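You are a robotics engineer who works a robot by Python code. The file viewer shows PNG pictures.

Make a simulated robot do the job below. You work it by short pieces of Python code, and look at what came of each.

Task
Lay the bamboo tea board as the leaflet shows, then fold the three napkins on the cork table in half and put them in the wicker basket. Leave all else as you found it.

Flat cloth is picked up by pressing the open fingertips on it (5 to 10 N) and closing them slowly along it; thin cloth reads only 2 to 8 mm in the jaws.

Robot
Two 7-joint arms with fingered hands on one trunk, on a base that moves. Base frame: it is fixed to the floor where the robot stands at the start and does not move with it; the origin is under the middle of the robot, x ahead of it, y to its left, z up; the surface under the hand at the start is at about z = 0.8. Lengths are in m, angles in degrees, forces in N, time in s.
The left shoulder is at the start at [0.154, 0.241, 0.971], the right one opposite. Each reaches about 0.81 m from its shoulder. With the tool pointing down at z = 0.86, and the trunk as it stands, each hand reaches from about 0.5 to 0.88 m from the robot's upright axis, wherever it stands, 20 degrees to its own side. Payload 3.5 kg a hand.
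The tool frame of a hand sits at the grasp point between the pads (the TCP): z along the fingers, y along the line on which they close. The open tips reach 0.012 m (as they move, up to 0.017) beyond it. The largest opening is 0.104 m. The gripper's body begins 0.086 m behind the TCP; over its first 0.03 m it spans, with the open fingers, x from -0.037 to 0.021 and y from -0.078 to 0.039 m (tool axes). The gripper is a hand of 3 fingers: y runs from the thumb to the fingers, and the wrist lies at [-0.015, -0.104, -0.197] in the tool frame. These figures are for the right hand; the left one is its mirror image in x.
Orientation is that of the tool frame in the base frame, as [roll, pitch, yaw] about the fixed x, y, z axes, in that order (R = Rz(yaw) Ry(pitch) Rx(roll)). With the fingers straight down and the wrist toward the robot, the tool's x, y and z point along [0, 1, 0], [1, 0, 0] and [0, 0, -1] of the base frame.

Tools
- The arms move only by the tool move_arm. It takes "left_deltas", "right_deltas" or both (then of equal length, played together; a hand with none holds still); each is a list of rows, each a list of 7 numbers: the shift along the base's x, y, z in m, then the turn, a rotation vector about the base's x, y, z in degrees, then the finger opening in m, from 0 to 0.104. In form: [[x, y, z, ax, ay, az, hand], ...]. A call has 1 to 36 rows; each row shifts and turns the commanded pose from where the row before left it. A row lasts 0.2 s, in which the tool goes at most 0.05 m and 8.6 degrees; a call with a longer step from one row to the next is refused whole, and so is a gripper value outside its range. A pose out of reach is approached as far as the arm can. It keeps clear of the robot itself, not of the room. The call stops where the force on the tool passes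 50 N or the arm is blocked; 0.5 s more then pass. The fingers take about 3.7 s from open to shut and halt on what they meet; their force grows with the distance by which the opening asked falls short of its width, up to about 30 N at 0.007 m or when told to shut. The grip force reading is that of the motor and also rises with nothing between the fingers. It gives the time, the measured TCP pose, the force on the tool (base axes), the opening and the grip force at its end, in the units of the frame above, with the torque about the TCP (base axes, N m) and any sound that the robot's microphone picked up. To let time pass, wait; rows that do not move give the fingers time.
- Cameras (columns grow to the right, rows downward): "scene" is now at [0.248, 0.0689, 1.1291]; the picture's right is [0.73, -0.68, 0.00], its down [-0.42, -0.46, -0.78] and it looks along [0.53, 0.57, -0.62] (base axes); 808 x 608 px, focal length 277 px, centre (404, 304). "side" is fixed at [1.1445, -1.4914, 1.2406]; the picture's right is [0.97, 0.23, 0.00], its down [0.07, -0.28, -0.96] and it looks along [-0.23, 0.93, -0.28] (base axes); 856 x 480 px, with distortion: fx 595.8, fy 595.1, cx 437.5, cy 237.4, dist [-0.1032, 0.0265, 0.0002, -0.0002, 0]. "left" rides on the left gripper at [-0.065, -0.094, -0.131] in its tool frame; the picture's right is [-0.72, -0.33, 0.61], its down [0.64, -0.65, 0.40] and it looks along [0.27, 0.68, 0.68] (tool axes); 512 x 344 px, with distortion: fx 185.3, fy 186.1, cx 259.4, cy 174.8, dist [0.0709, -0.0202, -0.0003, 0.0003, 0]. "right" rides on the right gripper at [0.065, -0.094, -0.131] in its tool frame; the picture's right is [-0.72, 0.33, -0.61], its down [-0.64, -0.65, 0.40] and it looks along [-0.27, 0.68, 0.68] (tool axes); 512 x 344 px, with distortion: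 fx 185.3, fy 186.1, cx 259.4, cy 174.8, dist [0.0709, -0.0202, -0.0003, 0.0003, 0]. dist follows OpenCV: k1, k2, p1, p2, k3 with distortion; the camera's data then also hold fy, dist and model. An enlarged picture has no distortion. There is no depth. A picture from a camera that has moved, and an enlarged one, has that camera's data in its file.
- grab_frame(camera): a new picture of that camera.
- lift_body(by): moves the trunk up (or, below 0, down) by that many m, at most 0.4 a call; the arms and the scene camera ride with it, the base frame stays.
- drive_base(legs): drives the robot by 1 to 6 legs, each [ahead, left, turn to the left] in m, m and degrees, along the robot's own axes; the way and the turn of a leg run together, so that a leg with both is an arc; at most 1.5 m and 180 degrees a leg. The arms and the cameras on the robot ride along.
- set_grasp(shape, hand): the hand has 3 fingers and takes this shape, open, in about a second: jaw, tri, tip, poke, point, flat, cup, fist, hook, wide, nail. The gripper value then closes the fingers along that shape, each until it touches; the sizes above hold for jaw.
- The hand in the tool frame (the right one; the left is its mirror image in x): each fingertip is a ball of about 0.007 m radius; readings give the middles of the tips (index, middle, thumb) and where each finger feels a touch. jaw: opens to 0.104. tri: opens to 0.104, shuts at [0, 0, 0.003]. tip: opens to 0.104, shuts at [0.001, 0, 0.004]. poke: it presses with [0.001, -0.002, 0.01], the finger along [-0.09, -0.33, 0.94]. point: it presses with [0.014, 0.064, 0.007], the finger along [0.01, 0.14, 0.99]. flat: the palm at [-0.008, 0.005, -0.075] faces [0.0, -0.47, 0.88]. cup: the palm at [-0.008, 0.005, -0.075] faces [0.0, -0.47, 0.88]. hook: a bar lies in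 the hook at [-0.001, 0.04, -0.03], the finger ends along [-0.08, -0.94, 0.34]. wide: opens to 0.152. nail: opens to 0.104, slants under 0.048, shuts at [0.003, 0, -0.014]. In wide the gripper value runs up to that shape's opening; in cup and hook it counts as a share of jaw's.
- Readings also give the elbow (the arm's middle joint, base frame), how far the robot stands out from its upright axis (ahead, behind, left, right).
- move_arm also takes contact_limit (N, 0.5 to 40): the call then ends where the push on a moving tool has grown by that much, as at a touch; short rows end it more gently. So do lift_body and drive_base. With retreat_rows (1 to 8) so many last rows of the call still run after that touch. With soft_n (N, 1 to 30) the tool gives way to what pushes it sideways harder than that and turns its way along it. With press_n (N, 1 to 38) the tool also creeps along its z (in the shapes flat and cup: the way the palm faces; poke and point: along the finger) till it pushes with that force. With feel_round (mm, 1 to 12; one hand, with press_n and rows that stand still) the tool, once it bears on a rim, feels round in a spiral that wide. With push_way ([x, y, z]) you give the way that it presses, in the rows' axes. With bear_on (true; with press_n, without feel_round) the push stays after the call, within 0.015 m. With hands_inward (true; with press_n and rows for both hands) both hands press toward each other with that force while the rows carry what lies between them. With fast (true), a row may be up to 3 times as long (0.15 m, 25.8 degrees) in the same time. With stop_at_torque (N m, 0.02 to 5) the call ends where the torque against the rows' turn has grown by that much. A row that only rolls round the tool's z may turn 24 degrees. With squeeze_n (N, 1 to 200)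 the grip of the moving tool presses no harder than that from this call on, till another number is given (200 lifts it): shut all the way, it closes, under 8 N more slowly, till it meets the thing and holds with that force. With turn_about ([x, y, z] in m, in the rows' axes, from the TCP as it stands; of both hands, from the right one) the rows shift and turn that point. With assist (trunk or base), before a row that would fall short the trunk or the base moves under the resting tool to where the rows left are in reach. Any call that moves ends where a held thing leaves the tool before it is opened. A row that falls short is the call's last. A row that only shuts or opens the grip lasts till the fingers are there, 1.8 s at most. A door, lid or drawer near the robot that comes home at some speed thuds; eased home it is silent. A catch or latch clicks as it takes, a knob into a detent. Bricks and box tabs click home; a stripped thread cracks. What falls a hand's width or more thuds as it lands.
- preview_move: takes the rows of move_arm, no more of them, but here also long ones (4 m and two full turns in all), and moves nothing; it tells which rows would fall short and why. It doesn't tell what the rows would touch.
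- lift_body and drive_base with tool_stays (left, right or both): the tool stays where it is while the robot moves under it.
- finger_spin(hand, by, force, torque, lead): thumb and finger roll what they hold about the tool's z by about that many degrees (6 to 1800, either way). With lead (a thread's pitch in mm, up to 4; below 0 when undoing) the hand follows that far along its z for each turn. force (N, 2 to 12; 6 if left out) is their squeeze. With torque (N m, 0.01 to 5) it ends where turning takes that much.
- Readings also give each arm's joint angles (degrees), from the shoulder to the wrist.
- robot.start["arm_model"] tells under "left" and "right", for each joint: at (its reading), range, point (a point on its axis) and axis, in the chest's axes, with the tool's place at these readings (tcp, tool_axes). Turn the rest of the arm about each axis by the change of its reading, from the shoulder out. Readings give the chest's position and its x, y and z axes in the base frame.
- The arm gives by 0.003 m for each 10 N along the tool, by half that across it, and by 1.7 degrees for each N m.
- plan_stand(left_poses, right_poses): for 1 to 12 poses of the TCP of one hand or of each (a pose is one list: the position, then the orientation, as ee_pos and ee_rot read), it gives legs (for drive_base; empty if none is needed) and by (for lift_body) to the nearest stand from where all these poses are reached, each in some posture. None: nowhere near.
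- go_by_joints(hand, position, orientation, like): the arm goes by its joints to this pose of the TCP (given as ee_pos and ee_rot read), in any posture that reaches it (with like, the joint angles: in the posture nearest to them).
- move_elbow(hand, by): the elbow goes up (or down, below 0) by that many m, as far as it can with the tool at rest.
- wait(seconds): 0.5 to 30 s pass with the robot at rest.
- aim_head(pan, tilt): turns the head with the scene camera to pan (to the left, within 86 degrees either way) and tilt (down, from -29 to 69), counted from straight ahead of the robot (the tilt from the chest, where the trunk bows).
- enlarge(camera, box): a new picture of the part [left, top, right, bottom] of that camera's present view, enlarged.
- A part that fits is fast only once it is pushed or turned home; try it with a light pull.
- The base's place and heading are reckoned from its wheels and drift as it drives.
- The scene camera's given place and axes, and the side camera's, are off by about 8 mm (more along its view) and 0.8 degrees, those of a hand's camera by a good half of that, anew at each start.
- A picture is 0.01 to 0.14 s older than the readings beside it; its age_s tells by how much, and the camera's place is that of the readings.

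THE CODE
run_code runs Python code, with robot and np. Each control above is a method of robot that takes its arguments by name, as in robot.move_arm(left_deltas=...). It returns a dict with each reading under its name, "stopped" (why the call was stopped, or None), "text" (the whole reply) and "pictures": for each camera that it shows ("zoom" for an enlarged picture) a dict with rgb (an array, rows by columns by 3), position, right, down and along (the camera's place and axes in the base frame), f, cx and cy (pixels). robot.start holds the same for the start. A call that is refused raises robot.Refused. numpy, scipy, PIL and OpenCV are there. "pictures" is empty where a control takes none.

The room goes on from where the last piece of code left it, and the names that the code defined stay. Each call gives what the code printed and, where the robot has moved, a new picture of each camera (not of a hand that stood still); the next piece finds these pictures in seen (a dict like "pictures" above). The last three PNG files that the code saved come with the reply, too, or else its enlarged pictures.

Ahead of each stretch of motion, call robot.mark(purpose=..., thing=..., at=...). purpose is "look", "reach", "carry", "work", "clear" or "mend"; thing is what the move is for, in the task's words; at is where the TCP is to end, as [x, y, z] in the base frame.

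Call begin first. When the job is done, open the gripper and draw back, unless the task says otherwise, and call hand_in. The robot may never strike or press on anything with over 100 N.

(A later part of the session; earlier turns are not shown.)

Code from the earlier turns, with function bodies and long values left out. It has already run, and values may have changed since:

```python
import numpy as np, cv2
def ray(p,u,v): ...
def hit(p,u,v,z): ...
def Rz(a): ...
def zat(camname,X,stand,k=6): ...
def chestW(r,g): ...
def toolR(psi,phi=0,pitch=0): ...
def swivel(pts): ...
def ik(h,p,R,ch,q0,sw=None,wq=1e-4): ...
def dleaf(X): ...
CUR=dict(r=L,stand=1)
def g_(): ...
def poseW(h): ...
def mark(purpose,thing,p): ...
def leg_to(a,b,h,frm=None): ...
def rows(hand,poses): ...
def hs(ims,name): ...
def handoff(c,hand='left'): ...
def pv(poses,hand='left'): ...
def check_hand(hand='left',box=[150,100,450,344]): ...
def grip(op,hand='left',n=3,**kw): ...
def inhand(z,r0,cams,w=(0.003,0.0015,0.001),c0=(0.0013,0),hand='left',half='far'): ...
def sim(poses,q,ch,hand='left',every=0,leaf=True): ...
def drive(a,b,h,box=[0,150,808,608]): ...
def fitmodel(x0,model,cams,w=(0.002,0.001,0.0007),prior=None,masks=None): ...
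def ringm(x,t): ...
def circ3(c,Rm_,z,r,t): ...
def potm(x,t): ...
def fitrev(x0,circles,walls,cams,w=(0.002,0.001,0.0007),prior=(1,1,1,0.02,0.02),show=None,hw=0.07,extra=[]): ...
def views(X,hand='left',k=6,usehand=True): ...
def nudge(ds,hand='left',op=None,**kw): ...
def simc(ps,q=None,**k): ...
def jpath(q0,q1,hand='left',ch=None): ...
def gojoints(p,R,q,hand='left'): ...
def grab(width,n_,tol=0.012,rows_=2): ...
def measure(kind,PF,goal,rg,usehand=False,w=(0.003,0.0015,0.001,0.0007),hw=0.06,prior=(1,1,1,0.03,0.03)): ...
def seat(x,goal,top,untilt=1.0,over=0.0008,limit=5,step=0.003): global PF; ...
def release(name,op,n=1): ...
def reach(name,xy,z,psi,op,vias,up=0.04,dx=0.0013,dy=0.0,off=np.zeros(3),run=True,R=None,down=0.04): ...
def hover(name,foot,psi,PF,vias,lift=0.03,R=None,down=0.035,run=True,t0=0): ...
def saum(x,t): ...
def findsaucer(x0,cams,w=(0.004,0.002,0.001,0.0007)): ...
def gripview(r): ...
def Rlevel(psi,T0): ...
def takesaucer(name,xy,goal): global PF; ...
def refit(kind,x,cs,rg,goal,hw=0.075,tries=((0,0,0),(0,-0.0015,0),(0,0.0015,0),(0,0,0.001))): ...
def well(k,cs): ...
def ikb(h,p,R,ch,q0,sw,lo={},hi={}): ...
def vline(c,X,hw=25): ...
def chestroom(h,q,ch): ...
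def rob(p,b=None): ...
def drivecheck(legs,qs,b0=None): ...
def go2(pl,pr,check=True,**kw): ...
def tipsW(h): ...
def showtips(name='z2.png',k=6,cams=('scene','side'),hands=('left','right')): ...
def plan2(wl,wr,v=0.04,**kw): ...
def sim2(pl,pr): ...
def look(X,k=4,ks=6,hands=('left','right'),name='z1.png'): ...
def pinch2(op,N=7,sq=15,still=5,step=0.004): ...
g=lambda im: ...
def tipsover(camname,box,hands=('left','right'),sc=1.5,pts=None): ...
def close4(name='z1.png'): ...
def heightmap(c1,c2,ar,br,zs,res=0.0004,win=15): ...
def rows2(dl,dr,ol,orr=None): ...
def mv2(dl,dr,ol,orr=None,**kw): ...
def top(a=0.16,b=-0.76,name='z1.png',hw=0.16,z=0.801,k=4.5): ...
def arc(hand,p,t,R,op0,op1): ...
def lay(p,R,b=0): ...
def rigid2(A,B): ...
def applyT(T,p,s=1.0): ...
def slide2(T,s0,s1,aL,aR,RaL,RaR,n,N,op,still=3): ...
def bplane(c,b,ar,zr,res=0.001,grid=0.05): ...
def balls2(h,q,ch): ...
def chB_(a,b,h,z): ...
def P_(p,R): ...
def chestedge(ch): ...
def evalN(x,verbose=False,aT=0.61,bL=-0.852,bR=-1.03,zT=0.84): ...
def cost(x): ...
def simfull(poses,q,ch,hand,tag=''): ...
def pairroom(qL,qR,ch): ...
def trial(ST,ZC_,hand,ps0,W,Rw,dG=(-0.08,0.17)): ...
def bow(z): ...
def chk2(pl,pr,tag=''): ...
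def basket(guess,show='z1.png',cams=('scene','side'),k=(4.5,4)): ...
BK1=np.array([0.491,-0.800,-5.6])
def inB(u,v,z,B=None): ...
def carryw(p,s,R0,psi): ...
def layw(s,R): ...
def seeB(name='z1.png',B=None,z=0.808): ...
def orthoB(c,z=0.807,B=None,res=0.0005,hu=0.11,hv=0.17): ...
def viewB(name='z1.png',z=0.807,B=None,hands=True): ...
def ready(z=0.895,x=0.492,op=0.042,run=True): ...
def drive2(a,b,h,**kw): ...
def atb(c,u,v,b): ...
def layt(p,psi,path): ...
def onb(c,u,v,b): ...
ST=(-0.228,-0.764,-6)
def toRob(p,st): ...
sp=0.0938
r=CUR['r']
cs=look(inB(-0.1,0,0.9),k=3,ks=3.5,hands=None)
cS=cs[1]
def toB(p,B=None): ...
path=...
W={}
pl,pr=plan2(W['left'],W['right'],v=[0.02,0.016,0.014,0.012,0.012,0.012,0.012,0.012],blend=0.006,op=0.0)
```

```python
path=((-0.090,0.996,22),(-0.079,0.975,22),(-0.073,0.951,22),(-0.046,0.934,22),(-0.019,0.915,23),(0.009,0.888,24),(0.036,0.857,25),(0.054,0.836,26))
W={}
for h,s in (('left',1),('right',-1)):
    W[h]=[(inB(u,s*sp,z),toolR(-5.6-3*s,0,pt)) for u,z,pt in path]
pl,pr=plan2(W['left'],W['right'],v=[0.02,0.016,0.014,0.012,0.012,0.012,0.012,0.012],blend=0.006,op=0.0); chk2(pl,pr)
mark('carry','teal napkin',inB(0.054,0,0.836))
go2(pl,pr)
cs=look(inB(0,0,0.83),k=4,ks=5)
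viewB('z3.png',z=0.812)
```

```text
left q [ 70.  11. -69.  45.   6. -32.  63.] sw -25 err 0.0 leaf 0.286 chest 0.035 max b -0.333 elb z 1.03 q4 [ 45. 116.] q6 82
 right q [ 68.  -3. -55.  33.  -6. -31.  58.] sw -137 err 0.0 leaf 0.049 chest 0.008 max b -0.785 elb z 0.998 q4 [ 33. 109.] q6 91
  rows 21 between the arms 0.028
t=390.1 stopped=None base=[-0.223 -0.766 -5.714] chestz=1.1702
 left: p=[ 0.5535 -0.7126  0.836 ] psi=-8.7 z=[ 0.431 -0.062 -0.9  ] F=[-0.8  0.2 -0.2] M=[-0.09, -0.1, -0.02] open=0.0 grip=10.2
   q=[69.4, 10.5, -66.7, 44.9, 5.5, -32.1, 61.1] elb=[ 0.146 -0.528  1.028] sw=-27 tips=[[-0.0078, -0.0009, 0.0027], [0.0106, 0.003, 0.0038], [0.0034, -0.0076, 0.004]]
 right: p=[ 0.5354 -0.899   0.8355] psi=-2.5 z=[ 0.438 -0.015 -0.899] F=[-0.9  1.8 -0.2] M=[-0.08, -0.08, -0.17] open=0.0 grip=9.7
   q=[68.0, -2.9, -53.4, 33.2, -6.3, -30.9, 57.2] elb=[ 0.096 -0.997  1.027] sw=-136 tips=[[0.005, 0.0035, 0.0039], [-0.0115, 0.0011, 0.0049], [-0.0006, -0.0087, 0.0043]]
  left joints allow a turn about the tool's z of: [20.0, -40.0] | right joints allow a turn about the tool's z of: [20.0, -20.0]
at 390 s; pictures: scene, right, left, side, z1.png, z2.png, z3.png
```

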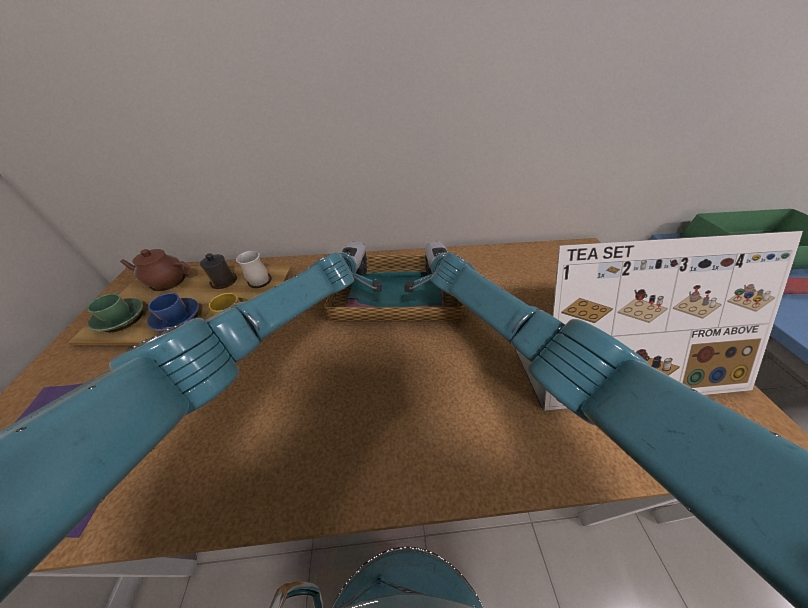

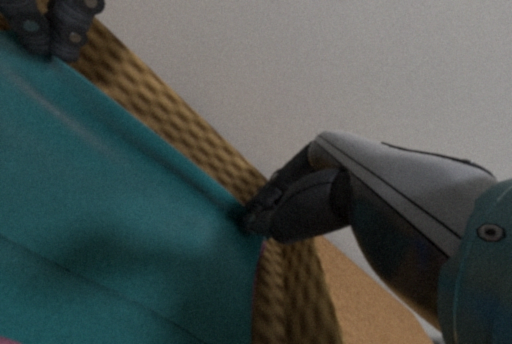

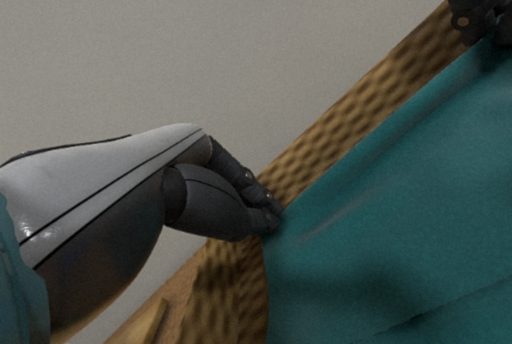

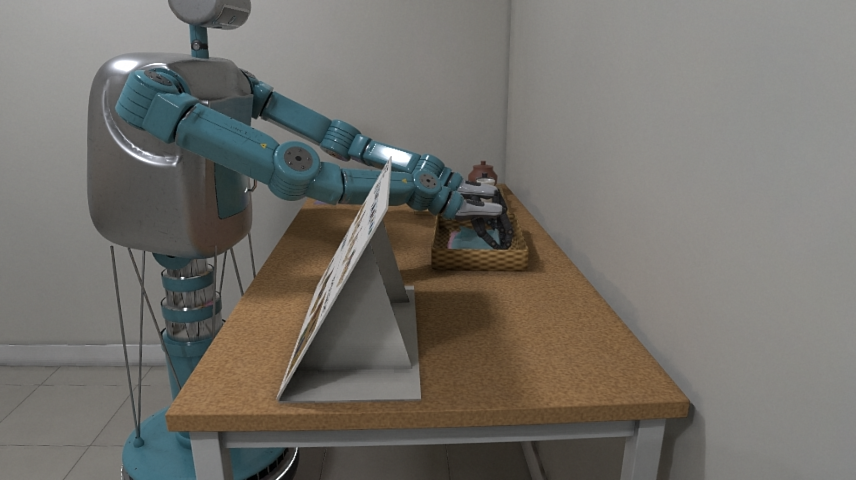

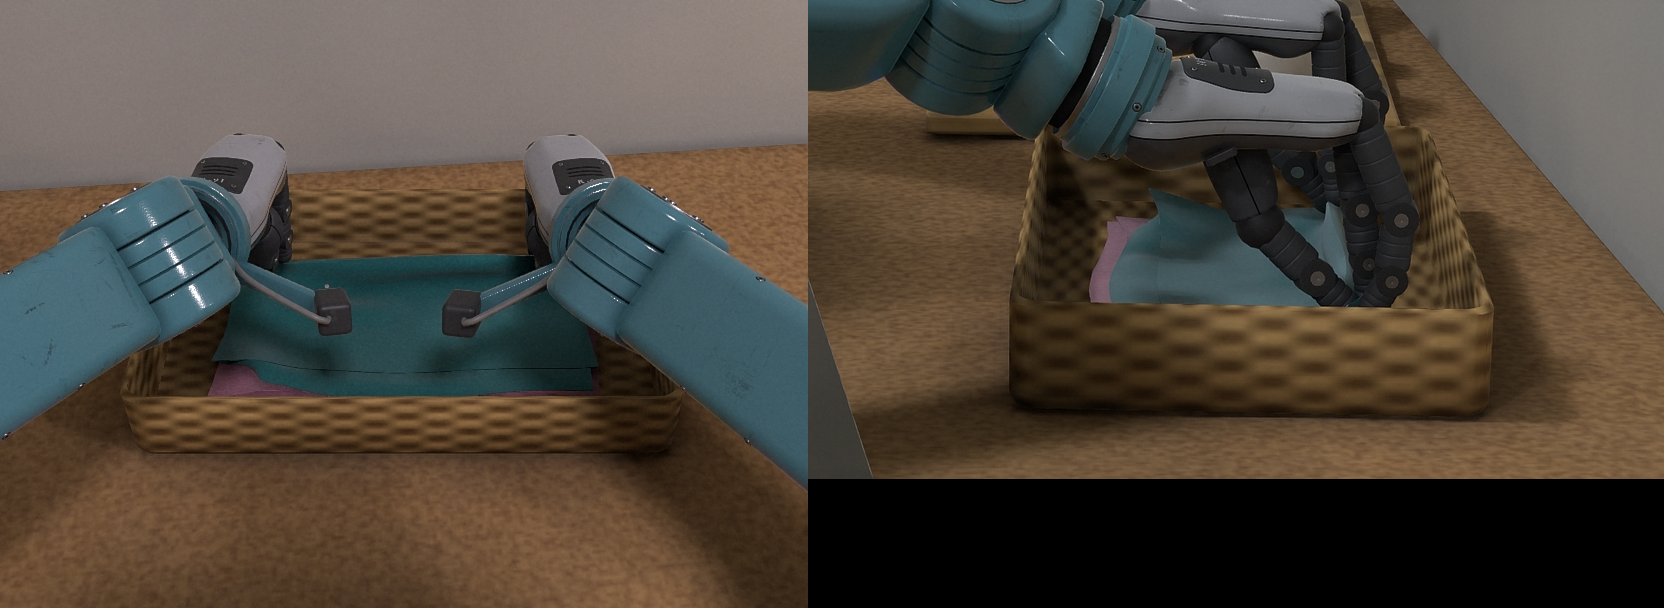

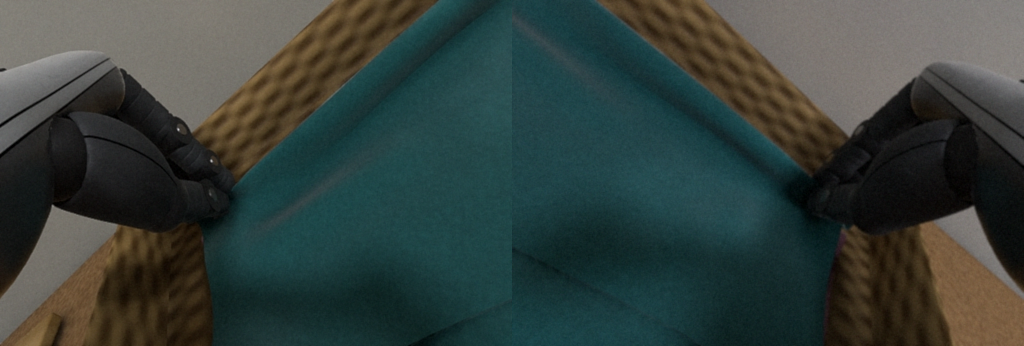

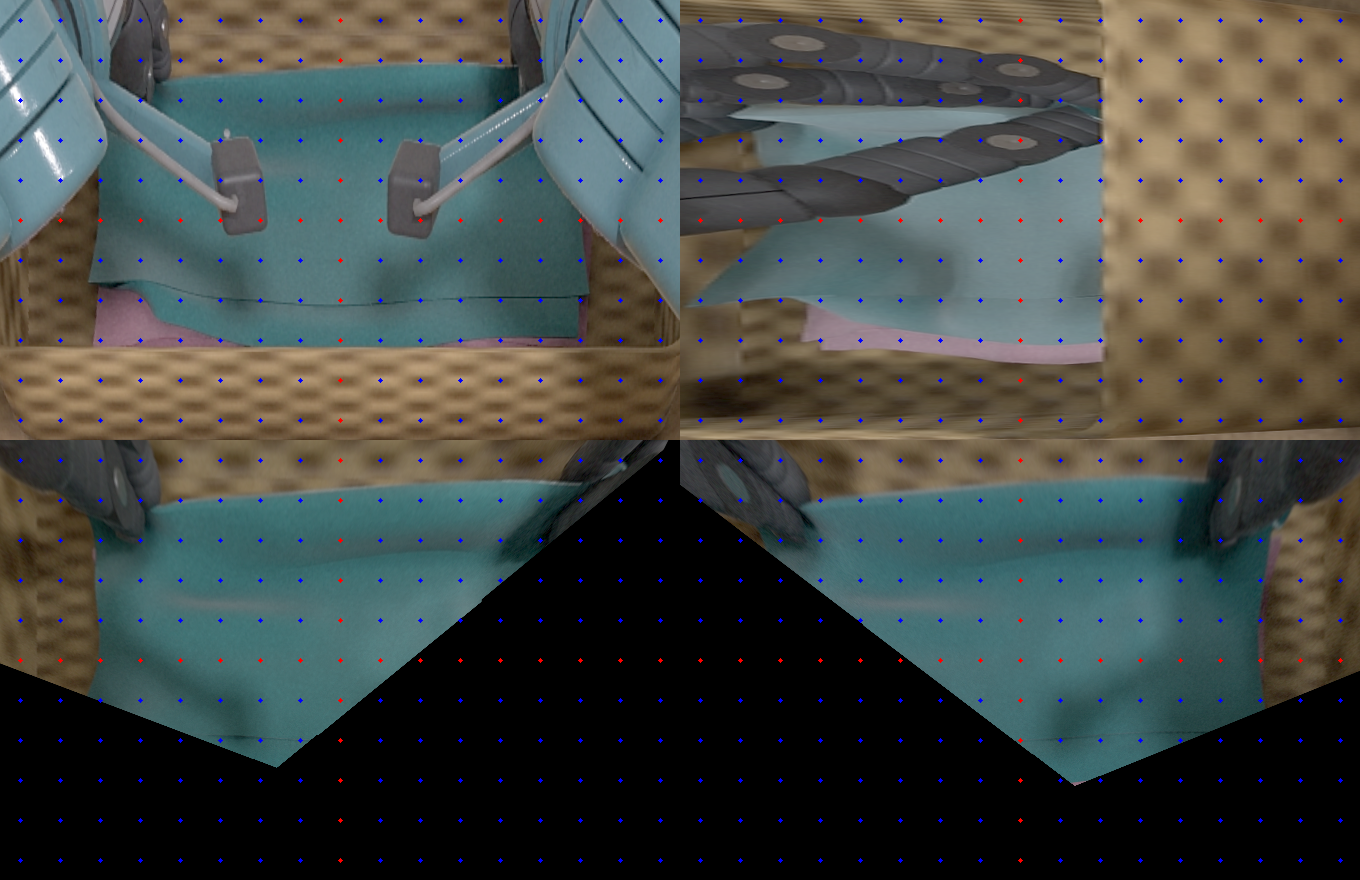

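```python
X=inB(-0.04,0.105,0.815)
a=zat('scene',X,CUR['stand'],12); b=zat('side',X,-1,12)
hs([g(a['rgb']),g(b['rgb'])],'z1.png')
hs([g(robot.enlarge(camera='left',box=[220,230,400,344])['pictures']['zoom']['rgb']),g(robot.enlarge(camera='right',box=[0,100,200,344])['pictures']['zoom']['rgb'])],'z2.png')
```

```text
at 390 s; pictures: z1.png, z2.png
```

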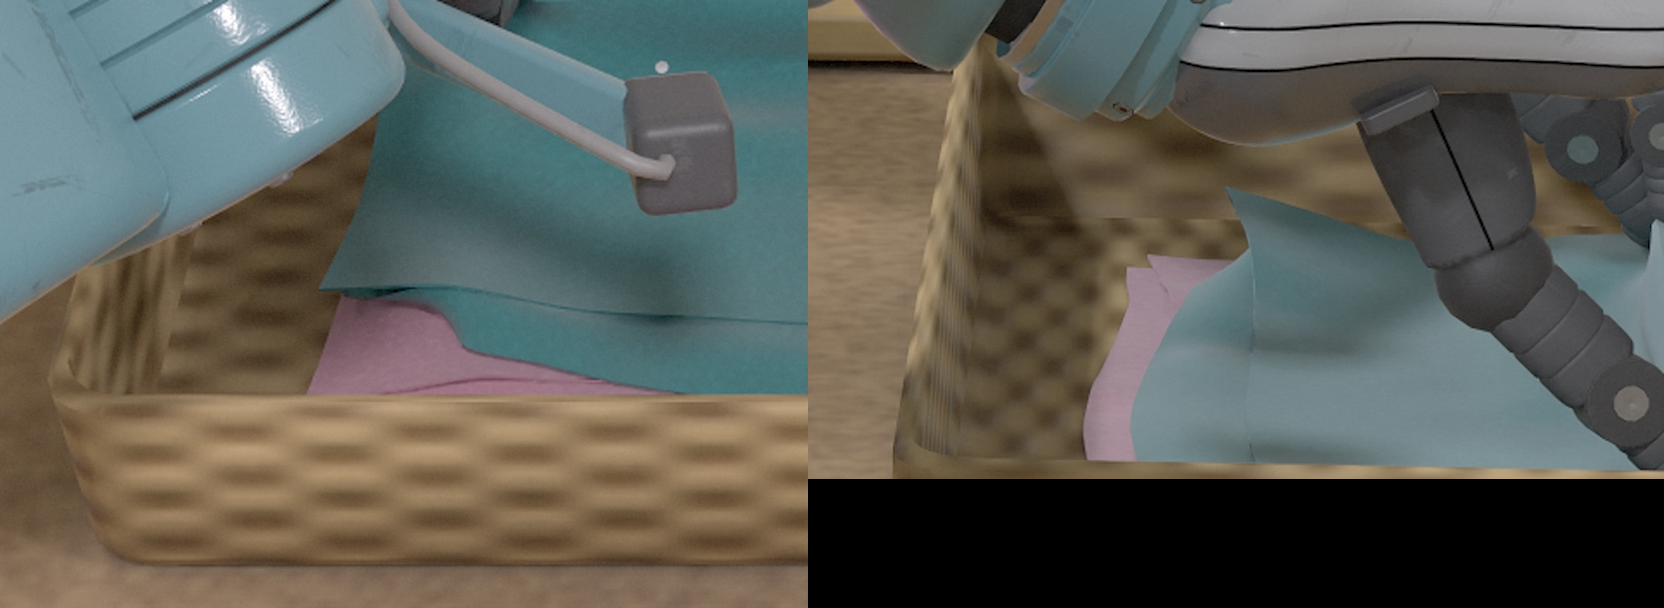

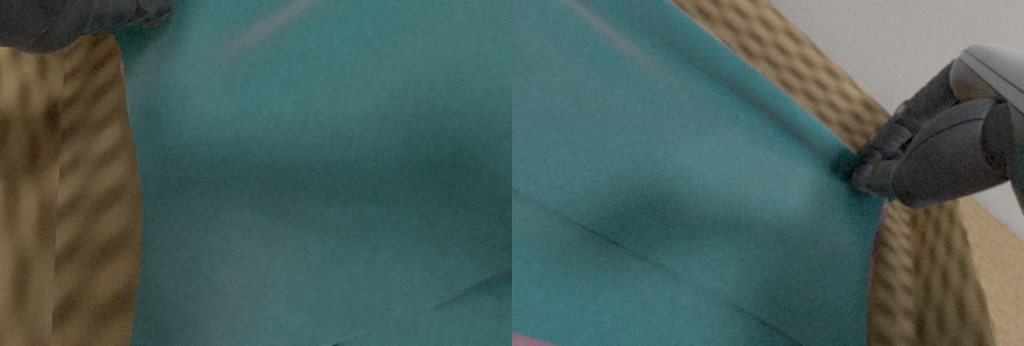

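```python
pL,RL=poseW('left'); pR,RR_=poseW('right')
tL=inB(0.076,sp-0.001,0.838); tR=inB(0.061,-sp,0.836)
pl,pr=plan2([(tL,RL)],[(tR,RR_)],v=0.008,blend=0.005,op=0.0); chk2(pl,pr)
mark('mend','teal napkin',(tL+tR)/2)
go2(pl,pr)
cs=look(inB(0,0,0.83),k=5,ks=6,hands=None)
viewB('z3.png',z=0.812)
```

```text
left q [ 74.   3. -67.  26.  10. -23.  56.] sw -26 err 0.0 leaf 0.322 chest 0.02 max b -0.468 elb z 1.029 q4 [26. 44.] q6 32
 right q [ 71.  -6. -53.  25.  -6. -27.  57.] sw -136 err 0.0 leaf 0.061 chest 0.004 max b -0.806 elb z 1.028 q4 [25. 33.] q6 31
  rows 5 between the arms 0.029
t=391.7 stopped=None base=[-0.223 -0.766 -5.714] chestz=1.1703
 left: p=[ 0.576  -0.715   0.8374] psi=-8.7 z=[ 0.431 -0.062 -0.9  ] F=[-1.2 -0.7  0. ] M=[-0.01, -0.07, 0.08] open=0.0 grip=9.6
   q=[74.1, 2.2, -67.1, 25.4, 10.4, -22.2, 56.1] elb=[ 0.151 -0.572  1.05 ] sw=-26 tips=[[-0.0078, -0.0009, 0.0027], [0.0106, 0.003, 0.0038], [0.0034, -0.0076, 0.004]]
 right: p=[ 0.5427 -0.8994  0.8363] psi=-2.5 z=[ 0.44  -0.015 -0.898] F=[-1.1  1.4 -0.6] M=[-0.05, -0.14, -0.14] open=0.0 grip=10.0
   q=[72.7, -4.7, -64.0, 25.0, -0.4, -26.8, 63.1] elb=[ 0.105 -0.986  1.046] sw=-147 tips=[[0.005, 0.0035, 0.0039], [-0.0115, 0.0011, 0.0049], [-0.0006, -0.0087, 0.0043]]
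  left joints allow a turn about the tool's z of: [10.0, -10.0] | right joints allow a turn about the tool's z of: [10.0, -10.0]
at 392 s; pictures: scene, right, left, side, z1.png, z3.png
```

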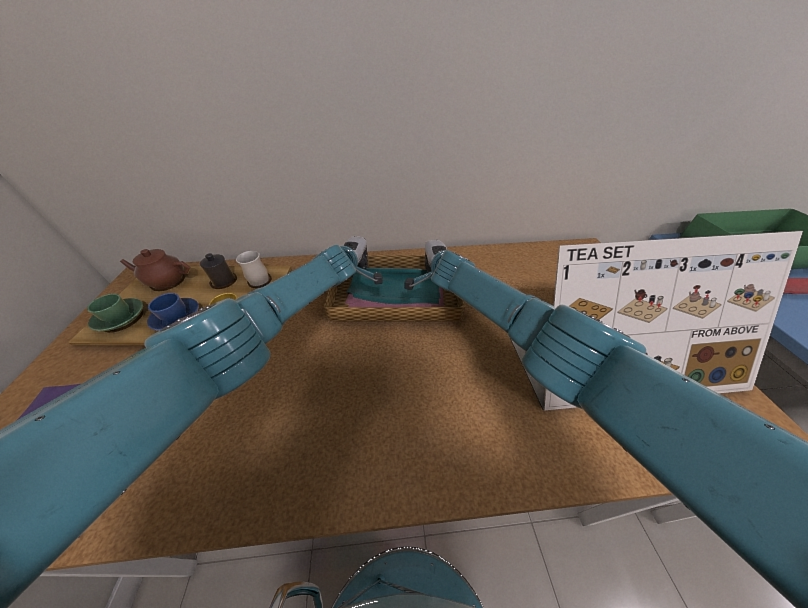

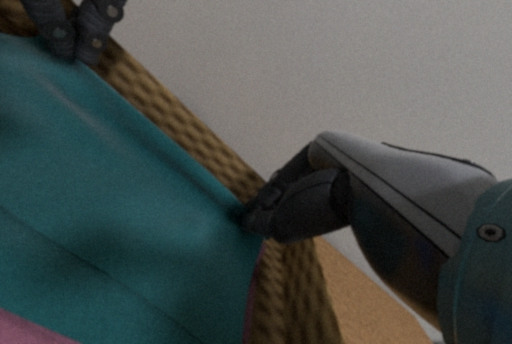

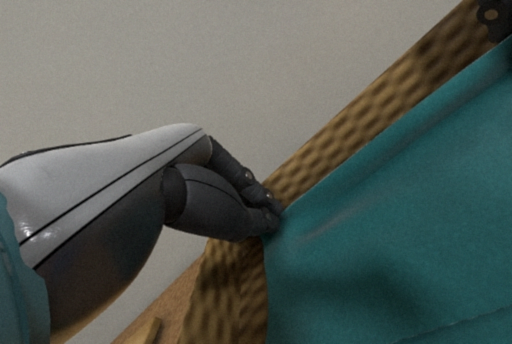

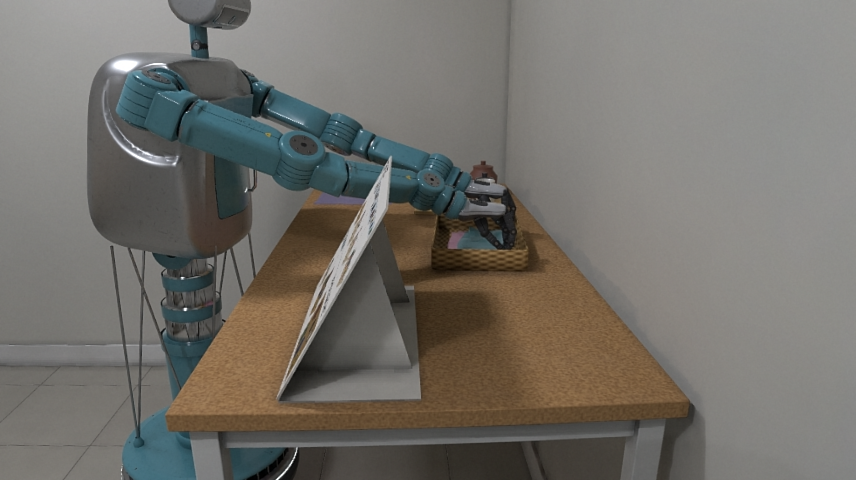

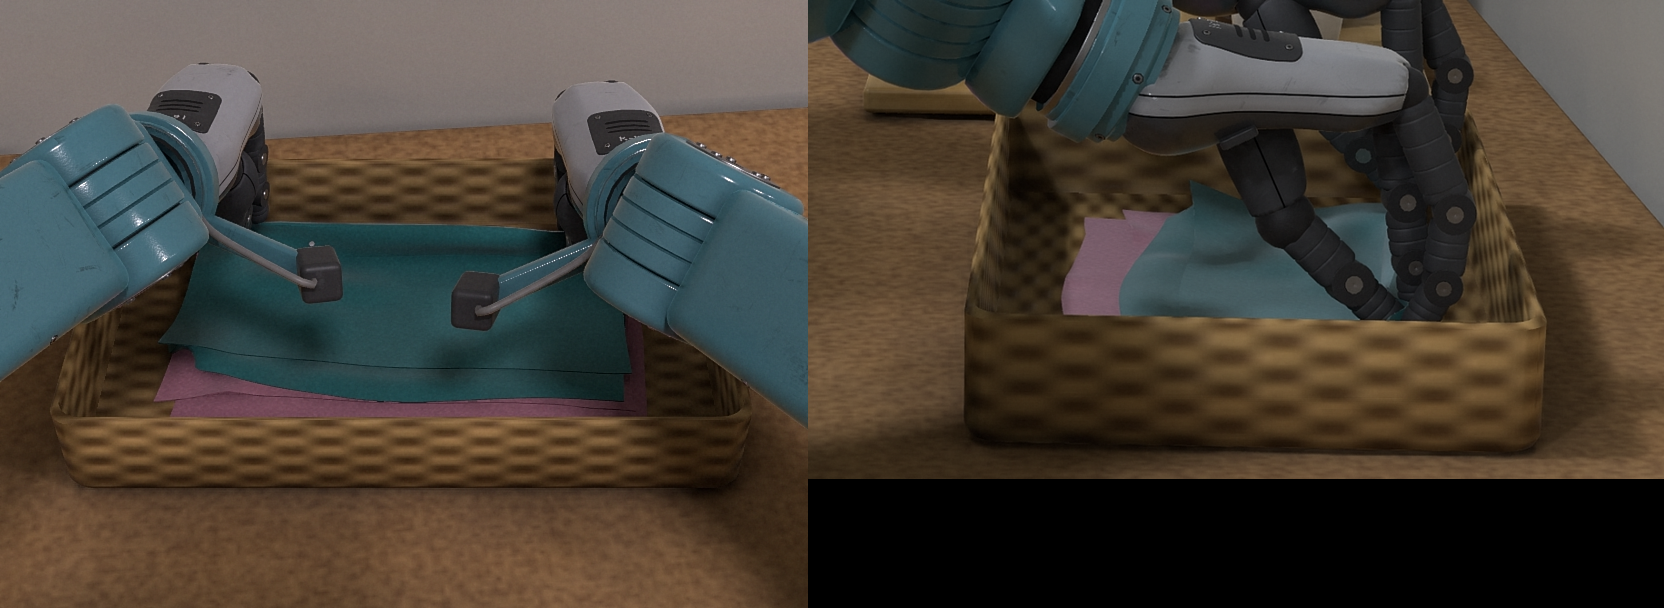

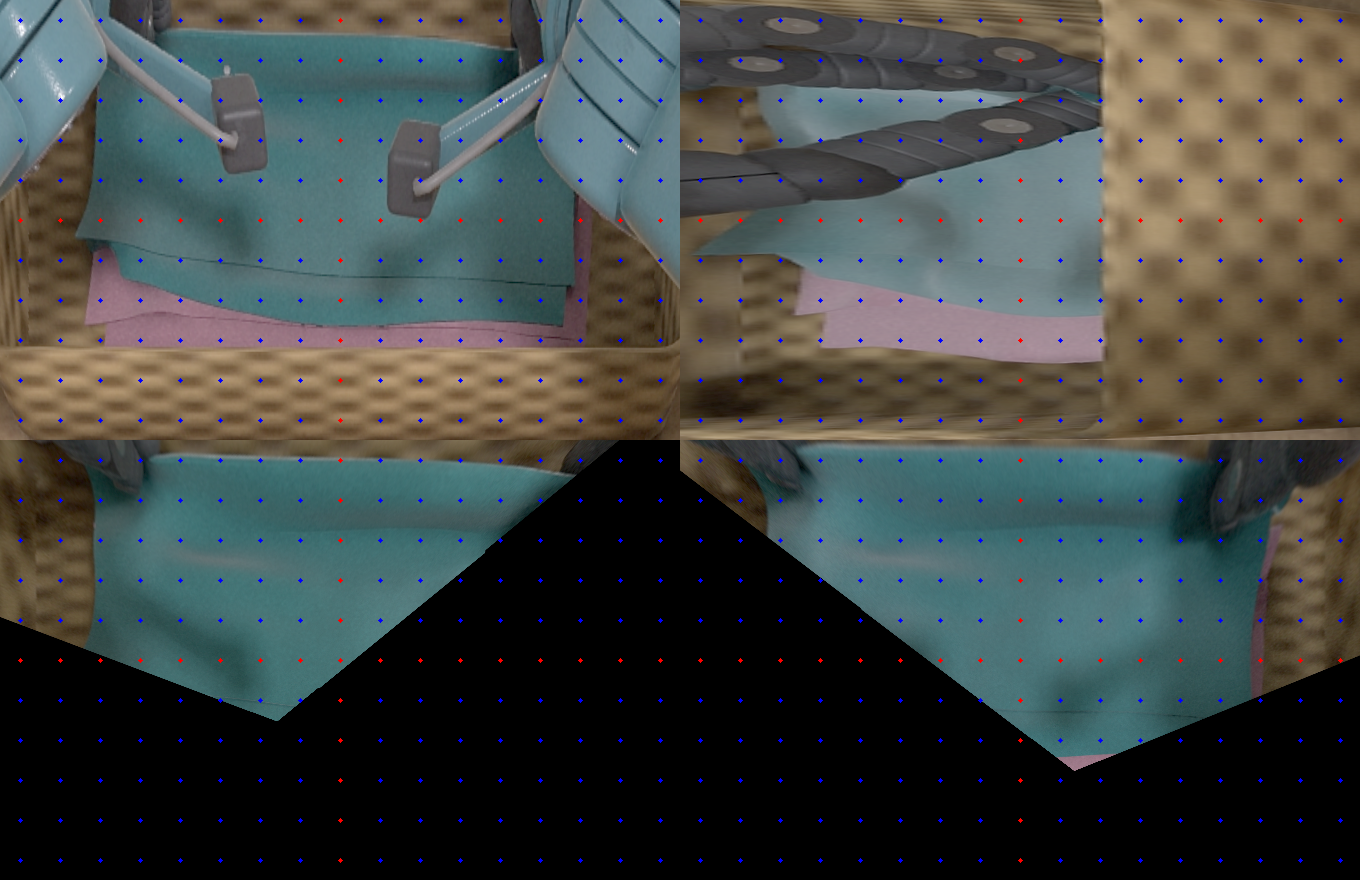

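```python
PL=((0.062,0.875,25),(0.035,0.912,24),(-0.010,0.942,23),(-0.050,0.958,22),(-0.079,0.957,22))
PR=((0.045,0.875,25),(0.015,0.912,24),(-0.025,0.942,23),(-0.058,0.962,22),(-0.079,0.964,22))
WL=[(inB(u,sp-0.001,z),toolR(-8.6,0,pt)) for u,z,pt in PL]; WR=[(inB(u,-sp,z),toolR(-2.6,0,pt)) for u,z,pt in PR]
pl,pr=plan2(WL,WR,v=0.016,blend=0.008,op=0.0); chk2(pl,pr)
print([round(float(np.linalg.norm(a[0]-b_[0])),4) for a,b_ in zip(pl,pr)])
mark('mend','teal napkin',inB(-0.079,0,0.96))
go2(pl,pr)
cs=look(inB(-0.05,0,0.87),k=4,ks=4.5,hands=None)
```

```text
left q [ 70.  32. -64. 103.  17. -73.  62.] sw -24 err 0.0 leaf 0.284 chest 0.023 max b -0.353 elb z 1.046 q4 [ 30. 103.] q6 73
 right q [ 68.  20. -61.  98.  11. -78.  59.] sw -148 err 0.0 leaf 0.046 chest 0.009 max b -0.793 elb z 1.03 q4 [29. 98.] q6 78
  rows 15 between the arms 0.027
[0.1874, 0.1873, 0.1873, 0.1872, 0.1872, 0.1872, 0.1871, 0.187, 0.1869, 0.1868, 0.1867, 0.1866, 0.1867, 0.1867, 0.1867]
t=395.2 stopped=None base=[-0.223 -0.766 -5.714] chestz=1.1706
 left: p=[ 0.4218 -0.6999  0.9577] psi=-8.2 z=[ 0.374 -0.064 -0.925] F=[-1.1 -0.3 -0.5] M=[-0.03, -0.15, 0.04] open=0.0 grip=9.9
   q=[70.8, 32.9, -65.8, 103.2, 16.9, -71.9, 63.4] elb=[ 0.13  -0.413  1.051] sw=-23 tips=[[-0.0078, -0.0009, 0.0027], [0.011, 0.0025, 0.0048], [0.0034, -0.0076, 0.004]]
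 right: p=[ 0.4028 -0.8858  0.9638] psi=-2.6 z=[ 0.374 -0.021 -0.927] F=[-0.5  1.2 -1. ] M=[-0.02, -0.1, -0.11] open=0.0 grip=9.7
   q=[72.6, 21.8, -67.0, 98.0, 13.9, -77.5, 63.9] elb=[ 0.082 -1.122  1.048] sw=-154 tips=[[0.005, 0.0035, 0.0039], [-0.0115, 0.0011, 0.0049], [-0.0006, -0.0087, 0.0043]]
  left joints allow a turn about the tool's z of: [150.0, -70.0] | right joints allow a turn about the tool's z of: [110.0, -130.0]
at 395 s; pictures: scene, right, left, side, z1.png
```

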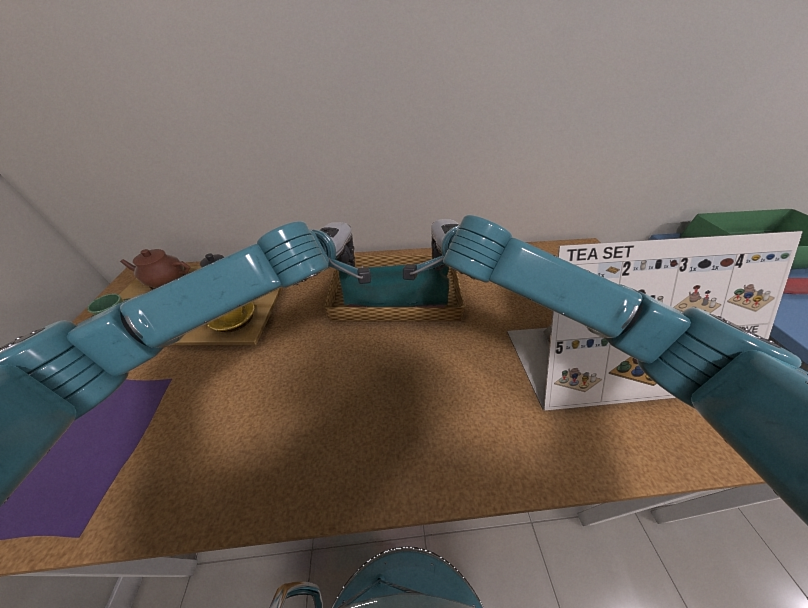

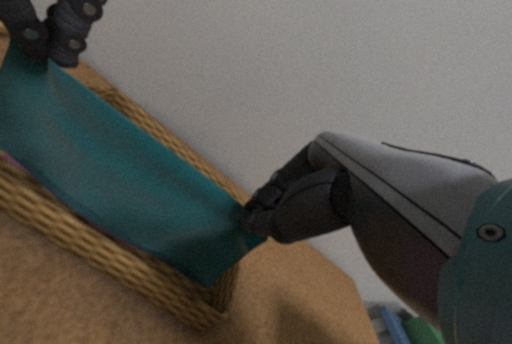

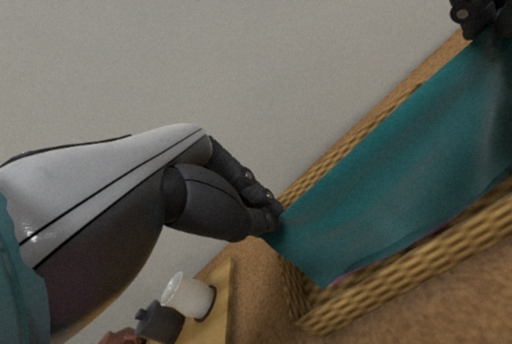

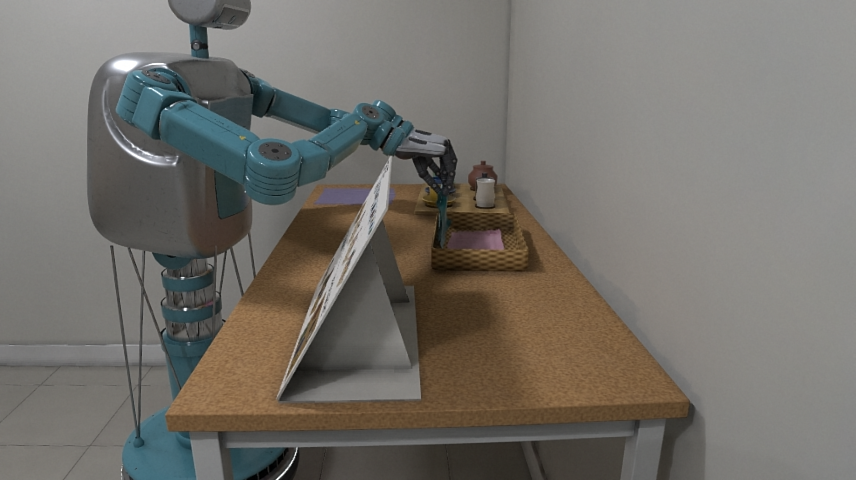

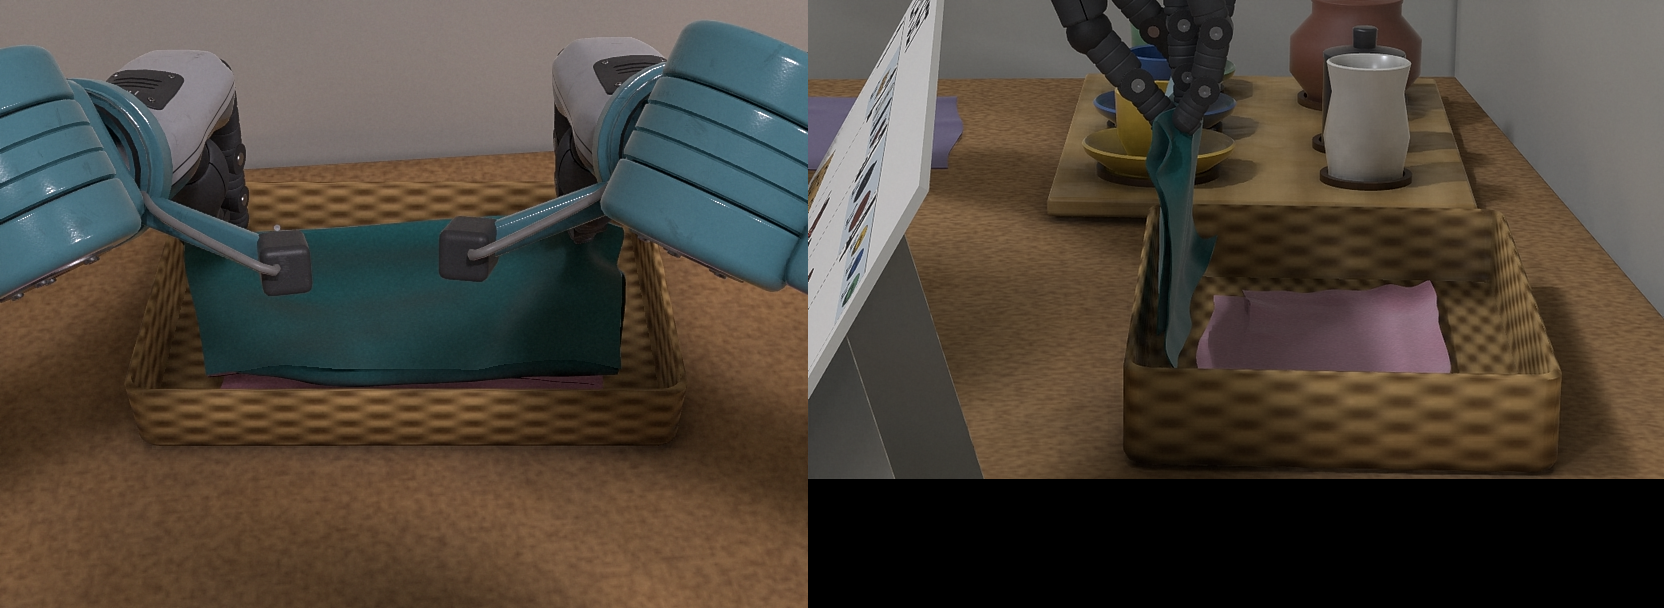

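```python
cS=cs[1]
def onv(c,u,v,vv):
    o,d=ray(c,u,v); n=np.r_[Rz(np.radians(BK1[2]))[:2,1],0]; return toB(o+d*((inB(0,vv,0)-o)@n)/(d@n))
for nm,(u,v),vv in (('far L corner',(1215-808,238),0.121),('far R corner',(1176-808,366),-0.12),('near R',(1163-808,334),-0.12)):
    print(nm,np.round(onv(cS,u,v,vv),4))
for nm,(u,v) in (('pink low corner L',(1216-808,295)),('pink top corner L',(1243-808,291)),('pink edge mid',(1197-808,350))):
    print(nm,np.round(toB(hit(cS,u,v,0.809)),4))
r=CUR['r']; ch=chestW(r,g_()); qR=np.array(r['right_joint angles']); X,rr,_,_=balls2('right',qR,ch); print('leaf now',(dleaf(X)-rr).min())
hs([g(zat('side',inB(-0.07,0.11,0.86),-1,12)['rgb']),g(zat('scene',inB(-0.07,0.0,0.85),CUR['stand'],6)['rgb'])],'z1.png')
PL=((-0.078,0.945,22),(-0.064,0.925,22),(-0.020,0.910,23),(0.010,0.890,24),(0.038,0.860,25),(0.056,0.836,26))
PR=((-0.078,0.958,22),(-0.064,0.945,22),(-0.020,0.922,23),(0.010,0.895,24),(0.036,0.861,25),(0.052,0.836,26))
WL=[(inB(u,sp-0.001,z),toolR(-8.6,0,pt)) for u,z,pt in PL]; WR=[(inB(u,-sp,z),toolR(-2.6,0,pt)) for u,z,pt in PR]
pl,pr=plan2(WL,WR,v=0.012,blend=0.005,op=0.0); chk2(pl,pr)
q=qR.copy()
for p,R,o in pr[::2]:
    q,e,pts=ik('right',p,R,ch,q); X,rr,_,_=balls2('right',q,ch); d=dleaf(X)-rr; print(np.round(toB(p),3),round(swivel(pts)),round(d.min(),3),np.round(X[d.argmin()],3))
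```

```text
far L corner [-0.0639  0.121   0.8404]
far R corner [-0.0797 -0.12    0.8379]
near R [-0.0863 -0.12    0.8543]
pink low corner L [-0.0627  0.1107  0.809 ]
pink top corner L [-0.0471  0.1203  0.809 ]
pink edge mid [-0.0715  0.0016  0.809 ]
leaf now 0.08767123517122409
 left q [ 70.  10. -69.  43.   6. -31.  63.] sw -24 err 0.0 leaf 0.286 chest 0.034 max b -0.351 elb z 1.032 q4 [ 43. 103.] q6 71
 right q [ 72.  -0. -70.  35.   2. -32.  68.] sw -154 err 0.0 leaf 0.043 chest 0.013 max b -0.793 elb z 1.037 q4 [35. 97.] q6 77
  rows 18 between the arms 0.027
[-0.078 -0.094  0.96 ] -154 0.086 [ 0.157 -1.007  1.075]
[-0.062 -0.094  0.944] -154 0.076 [ 0.166 -1.005  1.065]
[-0.043 -0.094  0.934] -154 0.066 [ 0.176 -1.002  1.059]
[-0.023 -0.094  0.923] -154 0.057 [ 0.187 -0.998  1.053]
[-0.006 -0.094  0.909] -154 0.05 [ 0.197 -0.993  1.045]
[ 0.011 -0.094  0.894] -154 0.045 [ 0.206 -0.987  1.036]
[ 0.024 -0.094  0.876] -154 0.043 [ 0.213 -0.981  1.025]
[ 0.038 -0.094  0.859] -154 0.046 [ 0.22  -0.972  1.015]
[ 0.05  -0.094  0.84 ] -154 0.053 [ 0.195 -0.974  1.013]
at 396 s; pictures: z1.png
```

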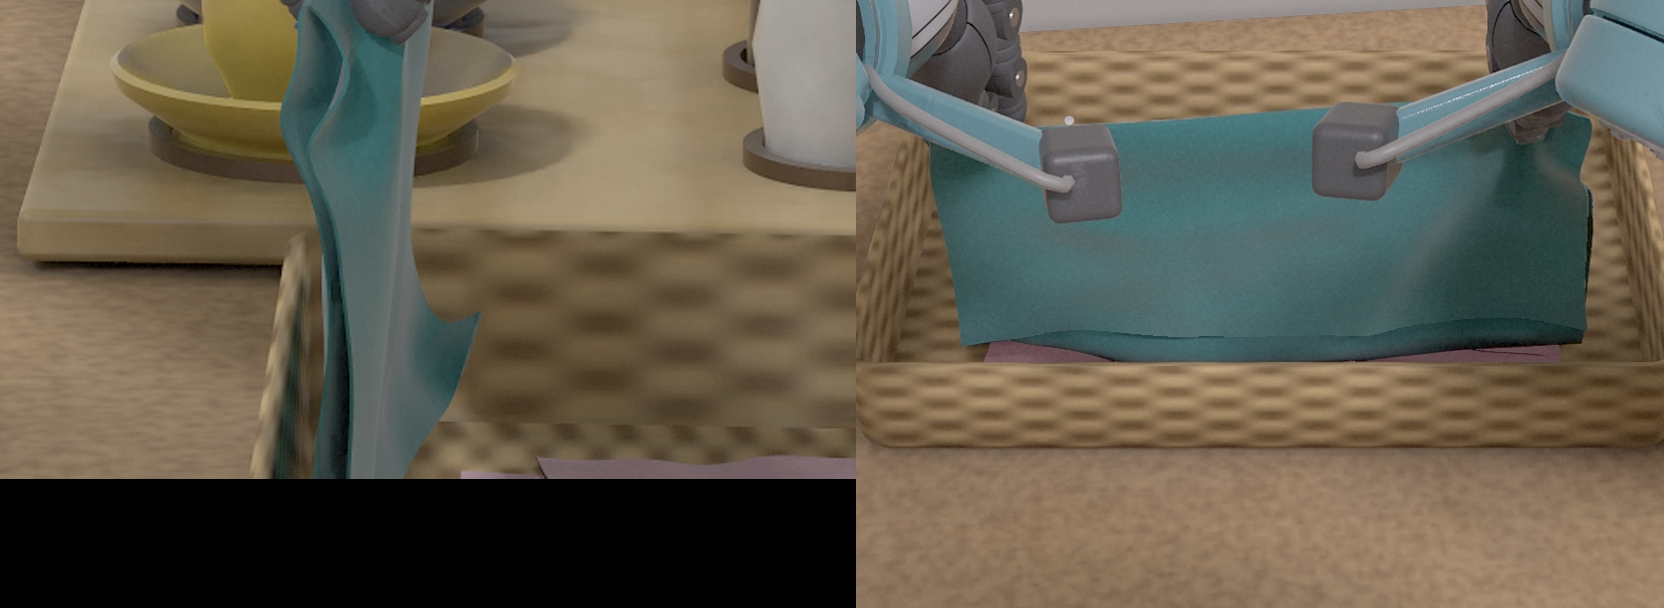

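```python
P=((-0.083,0.996,22),(-0.128,0.998,22),(-0.128,0.950,22),(-0.082,0.925,22),(-0.035,0.885,22),(0.0,0.852,23),(0.030,0.840,25),(0.052,0.836,26))
WL=[(inB(u,sp-0.001,z),toolR(-8.6,0,pt)) for u,z,pt in P]; WR=[(inB(u,-sp,z),toolR(-2.6,0,pt)) for u,z,pt in P]
pl,pr=plan2(WL,WR,v=[0.02,0.02,0.02,0.016,0.014,0.012,0.010,0.008],blend=0.008,op=0.0); chk2(pl,pr)
print(np.round([toB(p[0])[[0,2]] for p in pl],3).tolist())
print(robot.preview_move(left_deltas=rows('left',pl),right_deltas=rows('right',pr))['text'][:200])
```

```text
left q [ 70.  11. -70.  46.   6. -32.  64.] sw -23 err 0.0 leaf 0.287 chest 0.036 max b -0.333 elb z 1.023 q4 [ 46. 116.] q6 83
 right q [ 72.  -0. -72.  35.   2. -32.  68.] sw -155 err 0.0 leaf 0.042 chest 0.014 max b -0.788 elb z 1.024 q4 [ 35. 111.] q6 88
  rows 26 between the arms 0.027
[[-0.08, 0.967], [-0.082, 0.986], [-0.092, 0.996], [-0.112, 0.997], [-0.127, 0.994], [-0.128, 0.975], [-0.128, 0.956], [-0.118, 0.945], [-0.105, 0.937], [-0.091, 0.93], [-0.078, 0.922], [-0.068, 0.913], [-0.058, 0.904], [-0.047, 0.895], [-0.037, 0.887], [-0.028, 0.878], [-0.019, 0.87], [-0.011, 0.862], [-0.002, 0.854], [0.007, 0.849], [0.016, 0.846], [0.025, 0.842], [0.033, 0.839], [0.041, 0.838], [0.048, 0.837], [0.052, 0.836]]
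every row is in reach
left fingertips at the last pose, as now bent (base frame): [[0.956, -0.082, 0.832], [0.959, -0.064, 0.832], [0.949, -0.073, 0.829]]
right fingertips at the last pose, as now ben
at 396 s; pictures: scene, side
```

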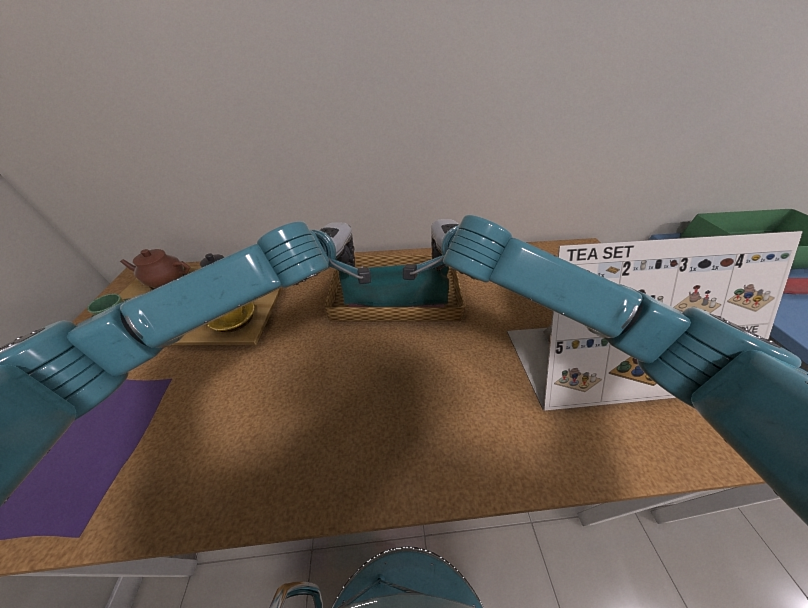

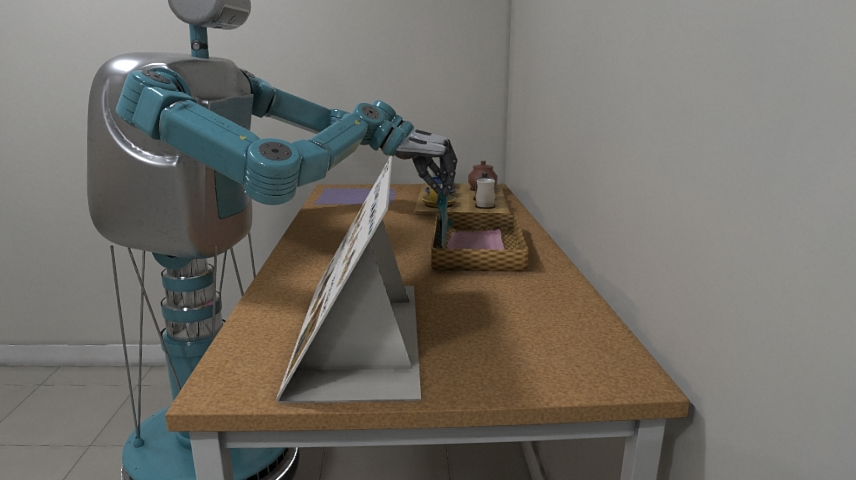

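```python
P=((-0.083,0.996,22),(-0.130,0.998,22),(-0.130,0.953,22),(-0.075,0.935,22),(-0.028,0.895,22),(0.0,0.854,23),(0.030,0.840,25),(0.052,0.836,26))
WL=[(inB(u,sp-0.001,z),toolR(-8.6,0,pt)) for u,z,pt in P]; WR=[(inB(u,-sp,z),toolR(-2.6,0,pt)) for u,z,pt in P]
pl,pr=plan2(WL,WR,v=[0.02,0.02,0.02,0.016,0.014,0.012,0.010,0.008],blend=0.008,op=0.0); chk2(pl,pr)
mark('mend','teal napkin',inB(0.052,0,0.836))
go2(pl,pr)
cs=look(inB(0,0,0.83),k=5,ks=6,hands=None)
viewB('z3.png',z=0.812)
```

```text
left q [ 70.  11. -70.  46.   6. -32.  64.] sw -24 err 0.0 leaf 0.286 chest 0.036 max b -0.332 elb z 1.023 q4 [ 46. 117.] q6 83
 right q [ 72.  -0. -71.  35.   2. -32.  68.] sw -155 err 0.0 leaf 0.042 chest 0.013 max b -0.788 elb z 1.024 q4 [ 35. 111.] q6 88
  rows 26 between the arms 0.027
t=402.1 stopped=None base=[-0.223 -0.766 -5.714] chestz=1.1699
 left: p=[ 0.5512 -0.7131  0.8359] psi=-8.8 z=[ 0.434 -0.059 -0.899] F=[-1.2 -0.4 -0.2] M=[0.02, -0.12, 0.1] open=0.0 grip=9.9
   q=[70.0, 11.4, -69.4, 46.5, 5.3, -32.8, 63.9] elb=[ 0.146 -0.523  1.029] sw=-24 tips=[[-0.0078, -0.0009, 0.0027], [0.011, 0.0025, 0.0048], [0.0034, -0.0076, 0.004]]
 right: p=[ 0.5337 -0.8986  0.8368] psi=-2.4 z=[ 0.435 -0.022 -0.9  ] F=[-0.8  1.3 -0.8] M=[-0.08, -0.12, -0.17] open=0.0 grip=10.3
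   q=[72.3, 0.1, -70.8, 35.1, 2.5, -32.5, 67.1] elb=[ 0.103 -1.01   1.039] sw=-154 tips=[[0.005, 0.0035, 0.0039], [-0.0115, 0.0011, 0.0049], [-0.0006, -0.0087, 0.0043]]
  left joints allow a turn about the tool's z of: [20.0, -40.0] | right joints allow a turn about the tool's z of: [20.0, -20.0]
at 403 s; pictures: scene, right, left, side, z1.png, z3.png
```

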